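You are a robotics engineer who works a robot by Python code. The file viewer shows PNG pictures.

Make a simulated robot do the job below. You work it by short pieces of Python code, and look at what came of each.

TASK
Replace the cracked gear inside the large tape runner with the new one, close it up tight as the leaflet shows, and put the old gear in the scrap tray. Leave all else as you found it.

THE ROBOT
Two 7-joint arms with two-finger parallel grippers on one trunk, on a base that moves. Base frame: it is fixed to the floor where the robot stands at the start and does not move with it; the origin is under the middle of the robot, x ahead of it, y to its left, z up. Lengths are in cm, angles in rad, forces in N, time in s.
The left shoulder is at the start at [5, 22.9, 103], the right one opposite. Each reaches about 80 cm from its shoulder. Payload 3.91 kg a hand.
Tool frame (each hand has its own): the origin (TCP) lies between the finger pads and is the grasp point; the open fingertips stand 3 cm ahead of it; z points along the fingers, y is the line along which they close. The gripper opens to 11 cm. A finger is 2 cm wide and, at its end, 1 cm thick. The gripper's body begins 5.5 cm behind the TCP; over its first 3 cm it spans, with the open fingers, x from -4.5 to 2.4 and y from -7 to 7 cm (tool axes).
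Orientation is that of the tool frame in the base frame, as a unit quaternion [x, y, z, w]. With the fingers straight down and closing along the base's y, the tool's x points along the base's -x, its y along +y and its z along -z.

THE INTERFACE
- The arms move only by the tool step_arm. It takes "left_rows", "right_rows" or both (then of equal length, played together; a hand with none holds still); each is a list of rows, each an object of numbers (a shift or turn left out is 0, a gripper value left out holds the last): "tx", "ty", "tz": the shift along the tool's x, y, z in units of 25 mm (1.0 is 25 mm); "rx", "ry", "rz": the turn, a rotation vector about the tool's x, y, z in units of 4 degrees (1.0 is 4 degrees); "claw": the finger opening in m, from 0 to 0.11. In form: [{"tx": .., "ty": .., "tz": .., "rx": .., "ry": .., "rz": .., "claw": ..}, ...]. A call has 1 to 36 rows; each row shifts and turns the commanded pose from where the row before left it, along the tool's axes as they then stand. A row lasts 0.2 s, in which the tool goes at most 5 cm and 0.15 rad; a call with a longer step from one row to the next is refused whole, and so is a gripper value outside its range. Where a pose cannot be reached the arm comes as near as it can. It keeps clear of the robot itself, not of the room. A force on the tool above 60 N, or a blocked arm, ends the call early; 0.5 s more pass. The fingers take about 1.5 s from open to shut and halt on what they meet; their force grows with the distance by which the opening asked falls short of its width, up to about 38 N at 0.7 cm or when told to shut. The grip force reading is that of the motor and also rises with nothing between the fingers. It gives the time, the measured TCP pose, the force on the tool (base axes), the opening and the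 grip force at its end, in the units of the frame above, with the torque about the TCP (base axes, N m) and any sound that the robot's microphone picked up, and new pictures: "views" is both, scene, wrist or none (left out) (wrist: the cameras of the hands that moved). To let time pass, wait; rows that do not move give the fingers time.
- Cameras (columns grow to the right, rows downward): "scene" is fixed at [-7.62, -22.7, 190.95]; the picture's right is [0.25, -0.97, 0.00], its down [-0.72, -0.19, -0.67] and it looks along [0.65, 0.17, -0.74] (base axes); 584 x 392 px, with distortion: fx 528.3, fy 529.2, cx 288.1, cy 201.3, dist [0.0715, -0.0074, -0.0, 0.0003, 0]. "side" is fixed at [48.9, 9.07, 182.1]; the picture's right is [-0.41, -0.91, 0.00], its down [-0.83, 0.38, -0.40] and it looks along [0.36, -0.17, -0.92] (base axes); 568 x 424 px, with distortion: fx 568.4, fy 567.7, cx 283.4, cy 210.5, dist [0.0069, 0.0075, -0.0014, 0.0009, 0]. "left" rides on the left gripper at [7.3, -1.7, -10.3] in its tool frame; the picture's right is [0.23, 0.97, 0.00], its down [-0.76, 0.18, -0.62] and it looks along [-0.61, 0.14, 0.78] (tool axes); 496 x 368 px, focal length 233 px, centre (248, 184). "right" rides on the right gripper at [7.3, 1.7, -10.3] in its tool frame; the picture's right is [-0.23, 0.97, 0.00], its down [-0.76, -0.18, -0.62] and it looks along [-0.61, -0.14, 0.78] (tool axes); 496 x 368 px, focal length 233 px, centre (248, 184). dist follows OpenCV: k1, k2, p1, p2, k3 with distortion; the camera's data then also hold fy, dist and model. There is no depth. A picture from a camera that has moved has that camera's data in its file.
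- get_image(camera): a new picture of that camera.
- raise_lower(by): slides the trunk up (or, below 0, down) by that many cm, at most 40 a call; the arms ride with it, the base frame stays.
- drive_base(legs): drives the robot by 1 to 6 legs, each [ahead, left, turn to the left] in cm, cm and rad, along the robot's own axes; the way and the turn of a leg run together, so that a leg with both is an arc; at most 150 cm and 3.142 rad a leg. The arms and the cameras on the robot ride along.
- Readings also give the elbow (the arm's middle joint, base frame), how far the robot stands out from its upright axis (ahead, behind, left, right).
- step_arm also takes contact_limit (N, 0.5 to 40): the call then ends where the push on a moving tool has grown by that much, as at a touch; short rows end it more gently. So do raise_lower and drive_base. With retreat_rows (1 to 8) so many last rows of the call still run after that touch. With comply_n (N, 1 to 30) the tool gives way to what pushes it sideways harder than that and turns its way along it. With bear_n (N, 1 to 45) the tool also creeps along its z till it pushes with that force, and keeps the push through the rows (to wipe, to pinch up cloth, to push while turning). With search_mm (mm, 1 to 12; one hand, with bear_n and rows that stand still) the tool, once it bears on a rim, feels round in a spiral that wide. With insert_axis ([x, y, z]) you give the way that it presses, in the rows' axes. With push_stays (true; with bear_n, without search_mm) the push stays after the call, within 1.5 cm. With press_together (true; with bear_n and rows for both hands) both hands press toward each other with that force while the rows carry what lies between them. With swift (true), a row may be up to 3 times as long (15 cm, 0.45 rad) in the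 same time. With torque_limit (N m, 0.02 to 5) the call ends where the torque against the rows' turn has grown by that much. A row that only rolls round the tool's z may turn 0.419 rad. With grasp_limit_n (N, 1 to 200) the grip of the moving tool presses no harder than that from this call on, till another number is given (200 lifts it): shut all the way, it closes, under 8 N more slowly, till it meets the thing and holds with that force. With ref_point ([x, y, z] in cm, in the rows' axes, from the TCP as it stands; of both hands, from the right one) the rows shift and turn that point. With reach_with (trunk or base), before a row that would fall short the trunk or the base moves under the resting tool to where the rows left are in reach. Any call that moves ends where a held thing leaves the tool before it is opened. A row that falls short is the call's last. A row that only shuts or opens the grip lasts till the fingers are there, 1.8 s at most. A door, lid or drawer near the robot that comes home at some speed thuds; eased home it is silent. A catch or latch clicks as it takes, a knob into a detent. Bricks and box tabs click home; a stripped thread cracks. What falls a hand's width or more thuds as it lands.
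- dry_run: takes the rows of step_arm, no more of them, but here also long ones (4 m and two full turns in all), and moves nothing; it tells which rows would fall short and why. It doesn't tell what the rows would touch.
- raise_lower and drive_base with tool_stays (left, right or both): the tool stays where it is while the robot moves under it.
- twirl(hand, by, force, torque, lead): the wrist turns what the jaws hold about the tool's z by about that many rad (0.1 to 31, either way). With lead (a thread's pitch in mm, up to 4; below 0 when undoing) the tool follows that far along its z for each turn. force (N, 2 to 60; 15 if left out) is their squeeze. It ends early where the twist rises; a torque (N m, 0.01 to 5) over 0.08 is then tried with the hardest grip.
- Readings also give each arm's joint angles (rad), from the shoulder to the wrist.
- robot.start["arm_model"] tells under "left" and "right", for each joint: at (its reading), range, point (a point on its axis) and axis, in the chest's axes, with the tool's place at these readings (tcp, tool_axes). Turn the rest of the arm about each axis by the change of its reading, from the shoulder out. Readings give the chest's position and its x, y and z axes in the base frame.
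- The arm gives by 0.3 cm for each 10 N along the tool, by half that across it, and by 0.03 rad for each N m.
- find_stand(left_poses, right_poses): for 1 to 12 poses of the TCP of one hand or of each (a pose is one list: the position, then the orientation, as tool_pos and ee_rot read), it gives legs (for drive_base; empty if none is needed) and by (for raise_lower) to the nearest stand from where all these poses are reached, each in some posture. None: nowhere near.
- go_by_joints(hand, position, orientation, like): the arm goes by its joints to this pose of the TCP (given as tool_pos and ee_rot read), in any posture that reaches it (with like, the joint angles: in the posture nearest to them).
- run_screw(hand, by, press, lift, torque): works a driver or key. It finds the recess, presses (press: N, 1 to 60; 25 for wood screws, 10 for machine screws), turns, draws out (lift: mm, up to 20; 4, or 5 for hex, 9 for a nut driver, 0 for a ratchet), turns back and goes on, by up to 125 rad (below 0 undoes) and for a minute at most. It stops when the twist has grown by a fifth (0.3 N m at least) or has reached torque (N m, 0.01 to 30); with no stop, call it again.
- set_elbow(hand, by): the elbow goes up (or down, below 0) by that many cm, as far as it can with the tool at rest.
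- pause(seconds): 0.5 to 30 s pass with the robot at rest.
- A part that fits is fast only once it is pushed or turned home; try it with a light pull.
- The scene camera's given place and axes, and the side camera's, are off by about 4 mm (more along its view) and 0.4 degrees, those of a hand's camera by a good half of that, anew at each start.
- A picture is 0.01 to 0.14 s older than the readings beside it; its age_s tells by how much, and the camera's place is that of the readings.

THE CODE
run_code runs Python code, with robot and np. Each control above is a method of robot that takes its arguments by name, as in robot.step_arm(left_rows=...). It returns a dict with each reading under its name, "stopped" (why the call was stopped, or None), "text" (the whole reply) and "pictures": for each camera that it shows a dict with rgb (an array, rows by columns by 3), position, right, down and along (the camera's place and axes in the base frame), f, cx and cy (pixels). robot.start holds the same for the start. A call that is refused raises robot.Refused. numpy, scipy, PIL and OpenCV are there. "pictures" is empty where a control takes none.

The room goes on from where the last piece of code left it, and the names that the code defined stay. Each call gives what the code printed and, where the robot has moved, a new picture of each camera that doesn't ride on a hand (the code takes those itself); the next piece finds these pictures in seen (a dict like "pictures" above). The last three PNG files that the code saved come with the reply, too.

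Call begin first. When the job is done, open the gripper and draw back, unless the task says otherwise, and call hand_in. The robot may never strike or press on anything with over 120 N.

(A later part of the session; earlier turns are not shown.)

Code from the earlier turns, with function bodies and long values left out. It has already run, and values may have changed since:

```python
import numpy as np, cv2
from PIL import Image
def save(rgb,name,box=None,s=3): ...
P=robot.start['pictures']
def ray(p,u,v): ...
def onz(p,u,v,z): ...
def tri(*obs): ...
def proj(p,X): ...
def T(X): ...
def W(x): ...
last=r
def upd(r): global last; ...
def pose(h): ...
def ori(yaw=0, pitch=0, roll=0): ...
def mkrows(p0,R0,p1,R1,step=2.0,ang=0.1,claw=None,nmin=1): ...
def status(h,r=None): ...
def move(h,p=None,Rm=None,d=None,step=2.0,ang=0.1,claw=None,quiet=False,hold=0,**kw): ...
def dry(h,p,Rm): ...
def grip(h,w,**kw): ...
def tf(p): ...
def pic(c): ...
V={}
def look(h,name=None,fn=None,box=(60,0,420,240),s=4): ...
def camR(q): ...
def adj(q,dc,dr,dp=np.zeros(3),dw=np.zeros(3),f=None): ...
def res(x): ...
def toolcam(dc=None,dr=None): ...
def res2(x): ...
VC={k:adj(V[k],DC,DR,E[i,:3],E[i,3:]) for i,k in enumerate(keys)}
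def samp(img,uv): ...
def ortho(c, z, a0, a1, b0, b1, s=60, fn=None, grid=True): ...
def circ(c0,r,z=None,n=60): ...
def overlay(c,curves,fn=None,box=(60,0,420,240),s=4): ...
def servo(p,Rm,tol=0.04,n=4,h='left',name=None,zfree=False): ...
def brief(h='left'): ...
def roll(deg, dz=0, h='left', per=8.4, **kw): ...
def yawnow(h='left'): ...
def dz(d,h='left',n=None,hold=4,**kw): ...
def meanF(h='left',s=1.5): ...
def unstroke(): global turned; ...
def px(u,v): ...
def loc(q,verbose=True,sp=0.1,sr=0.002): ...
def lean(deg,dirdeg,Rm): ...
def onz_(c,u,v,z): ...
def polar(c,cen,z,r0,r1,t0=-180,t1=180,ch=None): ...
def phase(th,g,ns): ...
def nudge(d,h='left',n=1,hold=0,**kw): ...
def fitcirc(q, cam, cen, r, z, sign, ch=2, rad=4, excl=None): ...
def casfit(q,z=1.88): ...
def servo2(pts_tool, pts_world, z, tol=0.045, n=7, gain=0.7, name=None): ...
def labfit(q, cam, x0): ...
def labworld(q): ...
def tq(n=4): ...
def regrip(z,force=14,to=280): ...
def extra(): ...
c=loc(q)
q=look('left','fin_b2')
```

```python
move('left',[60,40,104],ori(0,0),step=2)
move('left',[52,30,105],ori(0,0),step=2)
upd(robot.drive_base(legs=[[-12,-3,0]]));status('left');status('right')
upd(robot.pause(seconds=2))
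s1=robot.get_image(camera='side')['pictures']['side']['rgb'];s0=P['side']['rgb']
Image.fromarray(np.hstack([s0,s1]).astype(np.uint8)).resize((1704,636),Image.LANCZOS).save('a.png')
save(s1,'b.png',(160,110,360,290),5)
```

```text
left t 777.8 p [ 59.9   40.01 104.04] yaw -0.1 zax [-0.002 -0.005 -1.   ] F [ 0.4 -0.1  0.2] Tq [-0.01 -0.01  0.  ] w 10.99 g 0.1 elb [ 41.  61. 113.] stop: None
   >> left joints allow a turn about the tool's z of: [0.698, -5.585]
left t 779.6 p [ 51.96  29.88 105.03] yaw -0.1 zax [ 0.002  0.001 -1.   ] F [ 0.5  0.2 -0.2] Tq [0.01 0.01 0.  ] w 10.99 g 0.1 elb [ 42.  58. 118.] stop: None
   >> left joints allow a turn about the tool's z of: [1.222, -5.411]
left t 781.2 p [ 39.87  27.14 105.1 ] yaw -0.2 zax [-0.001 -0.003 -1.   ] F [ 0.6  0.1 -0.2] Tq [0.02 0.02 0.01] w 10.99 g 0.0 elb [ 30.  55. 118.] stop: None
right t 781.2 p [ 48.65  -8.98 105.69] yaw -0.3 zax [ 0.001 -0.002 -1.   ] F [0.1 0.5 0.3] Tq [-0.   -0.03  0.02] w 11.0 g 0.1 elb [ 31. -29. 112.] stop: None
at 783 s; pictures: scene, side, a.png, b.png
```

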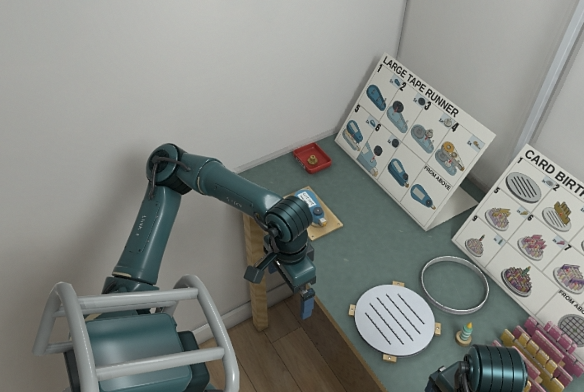

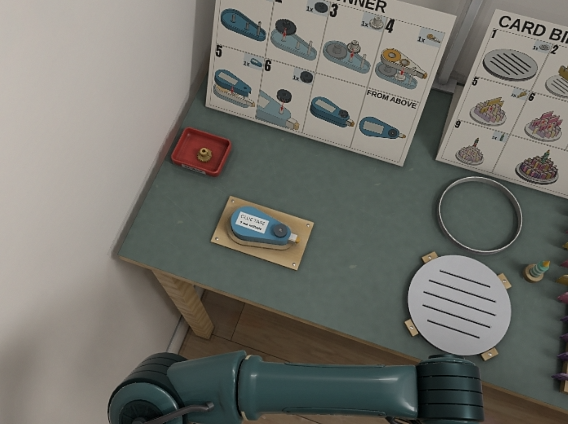

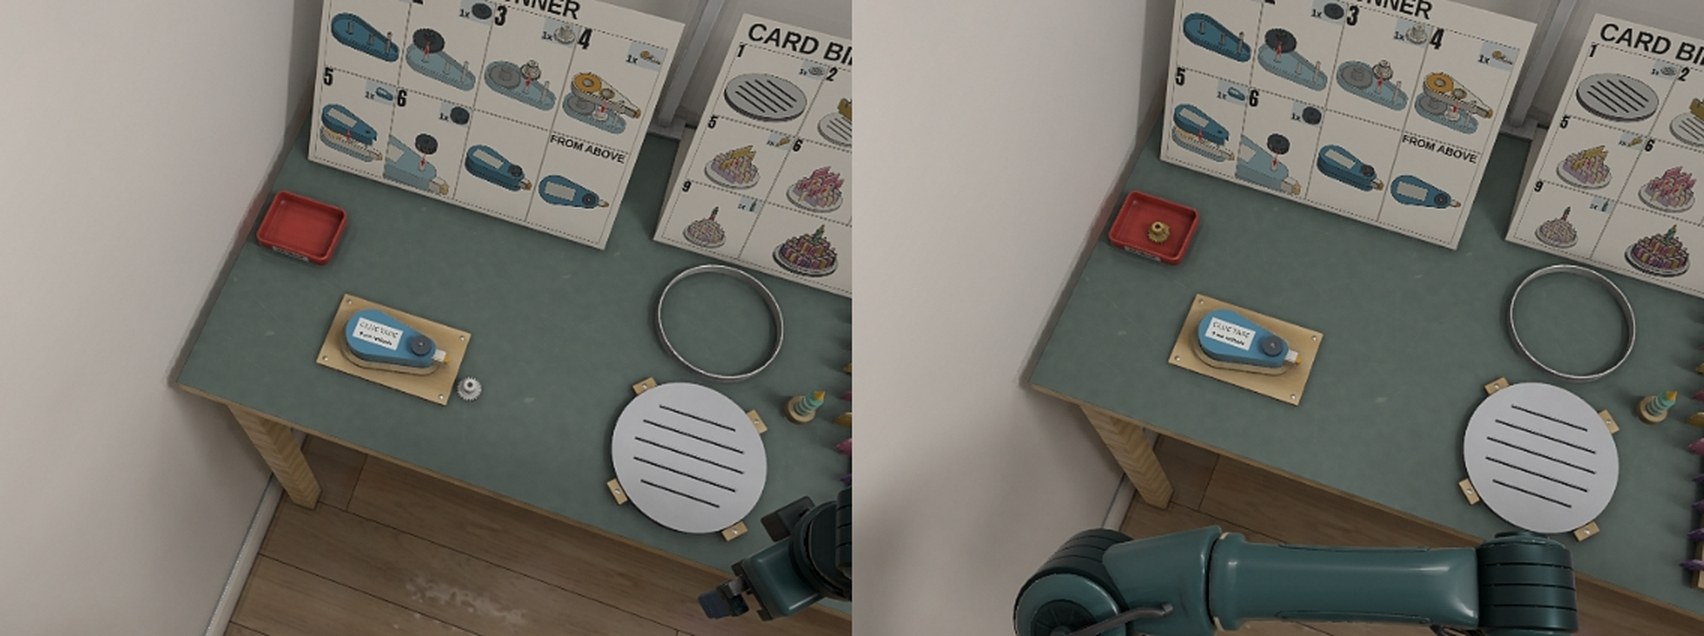

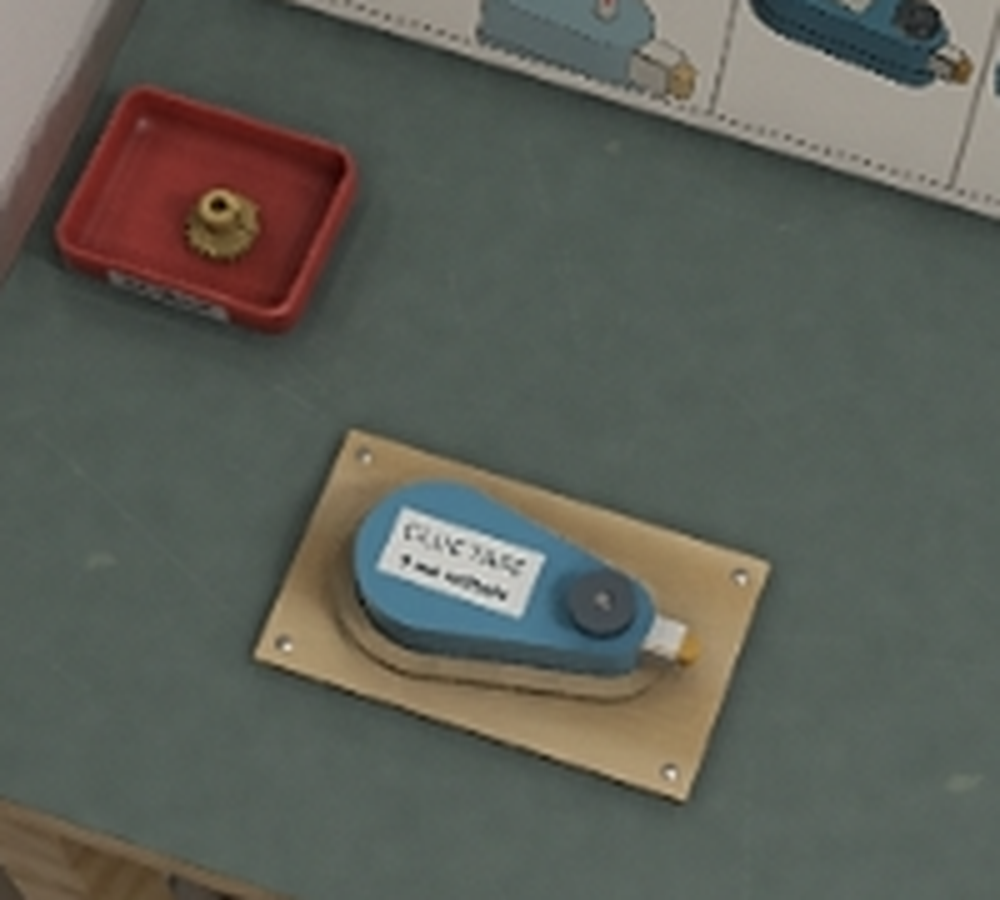

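Request:
hand_in()

```text
Handed in.
```

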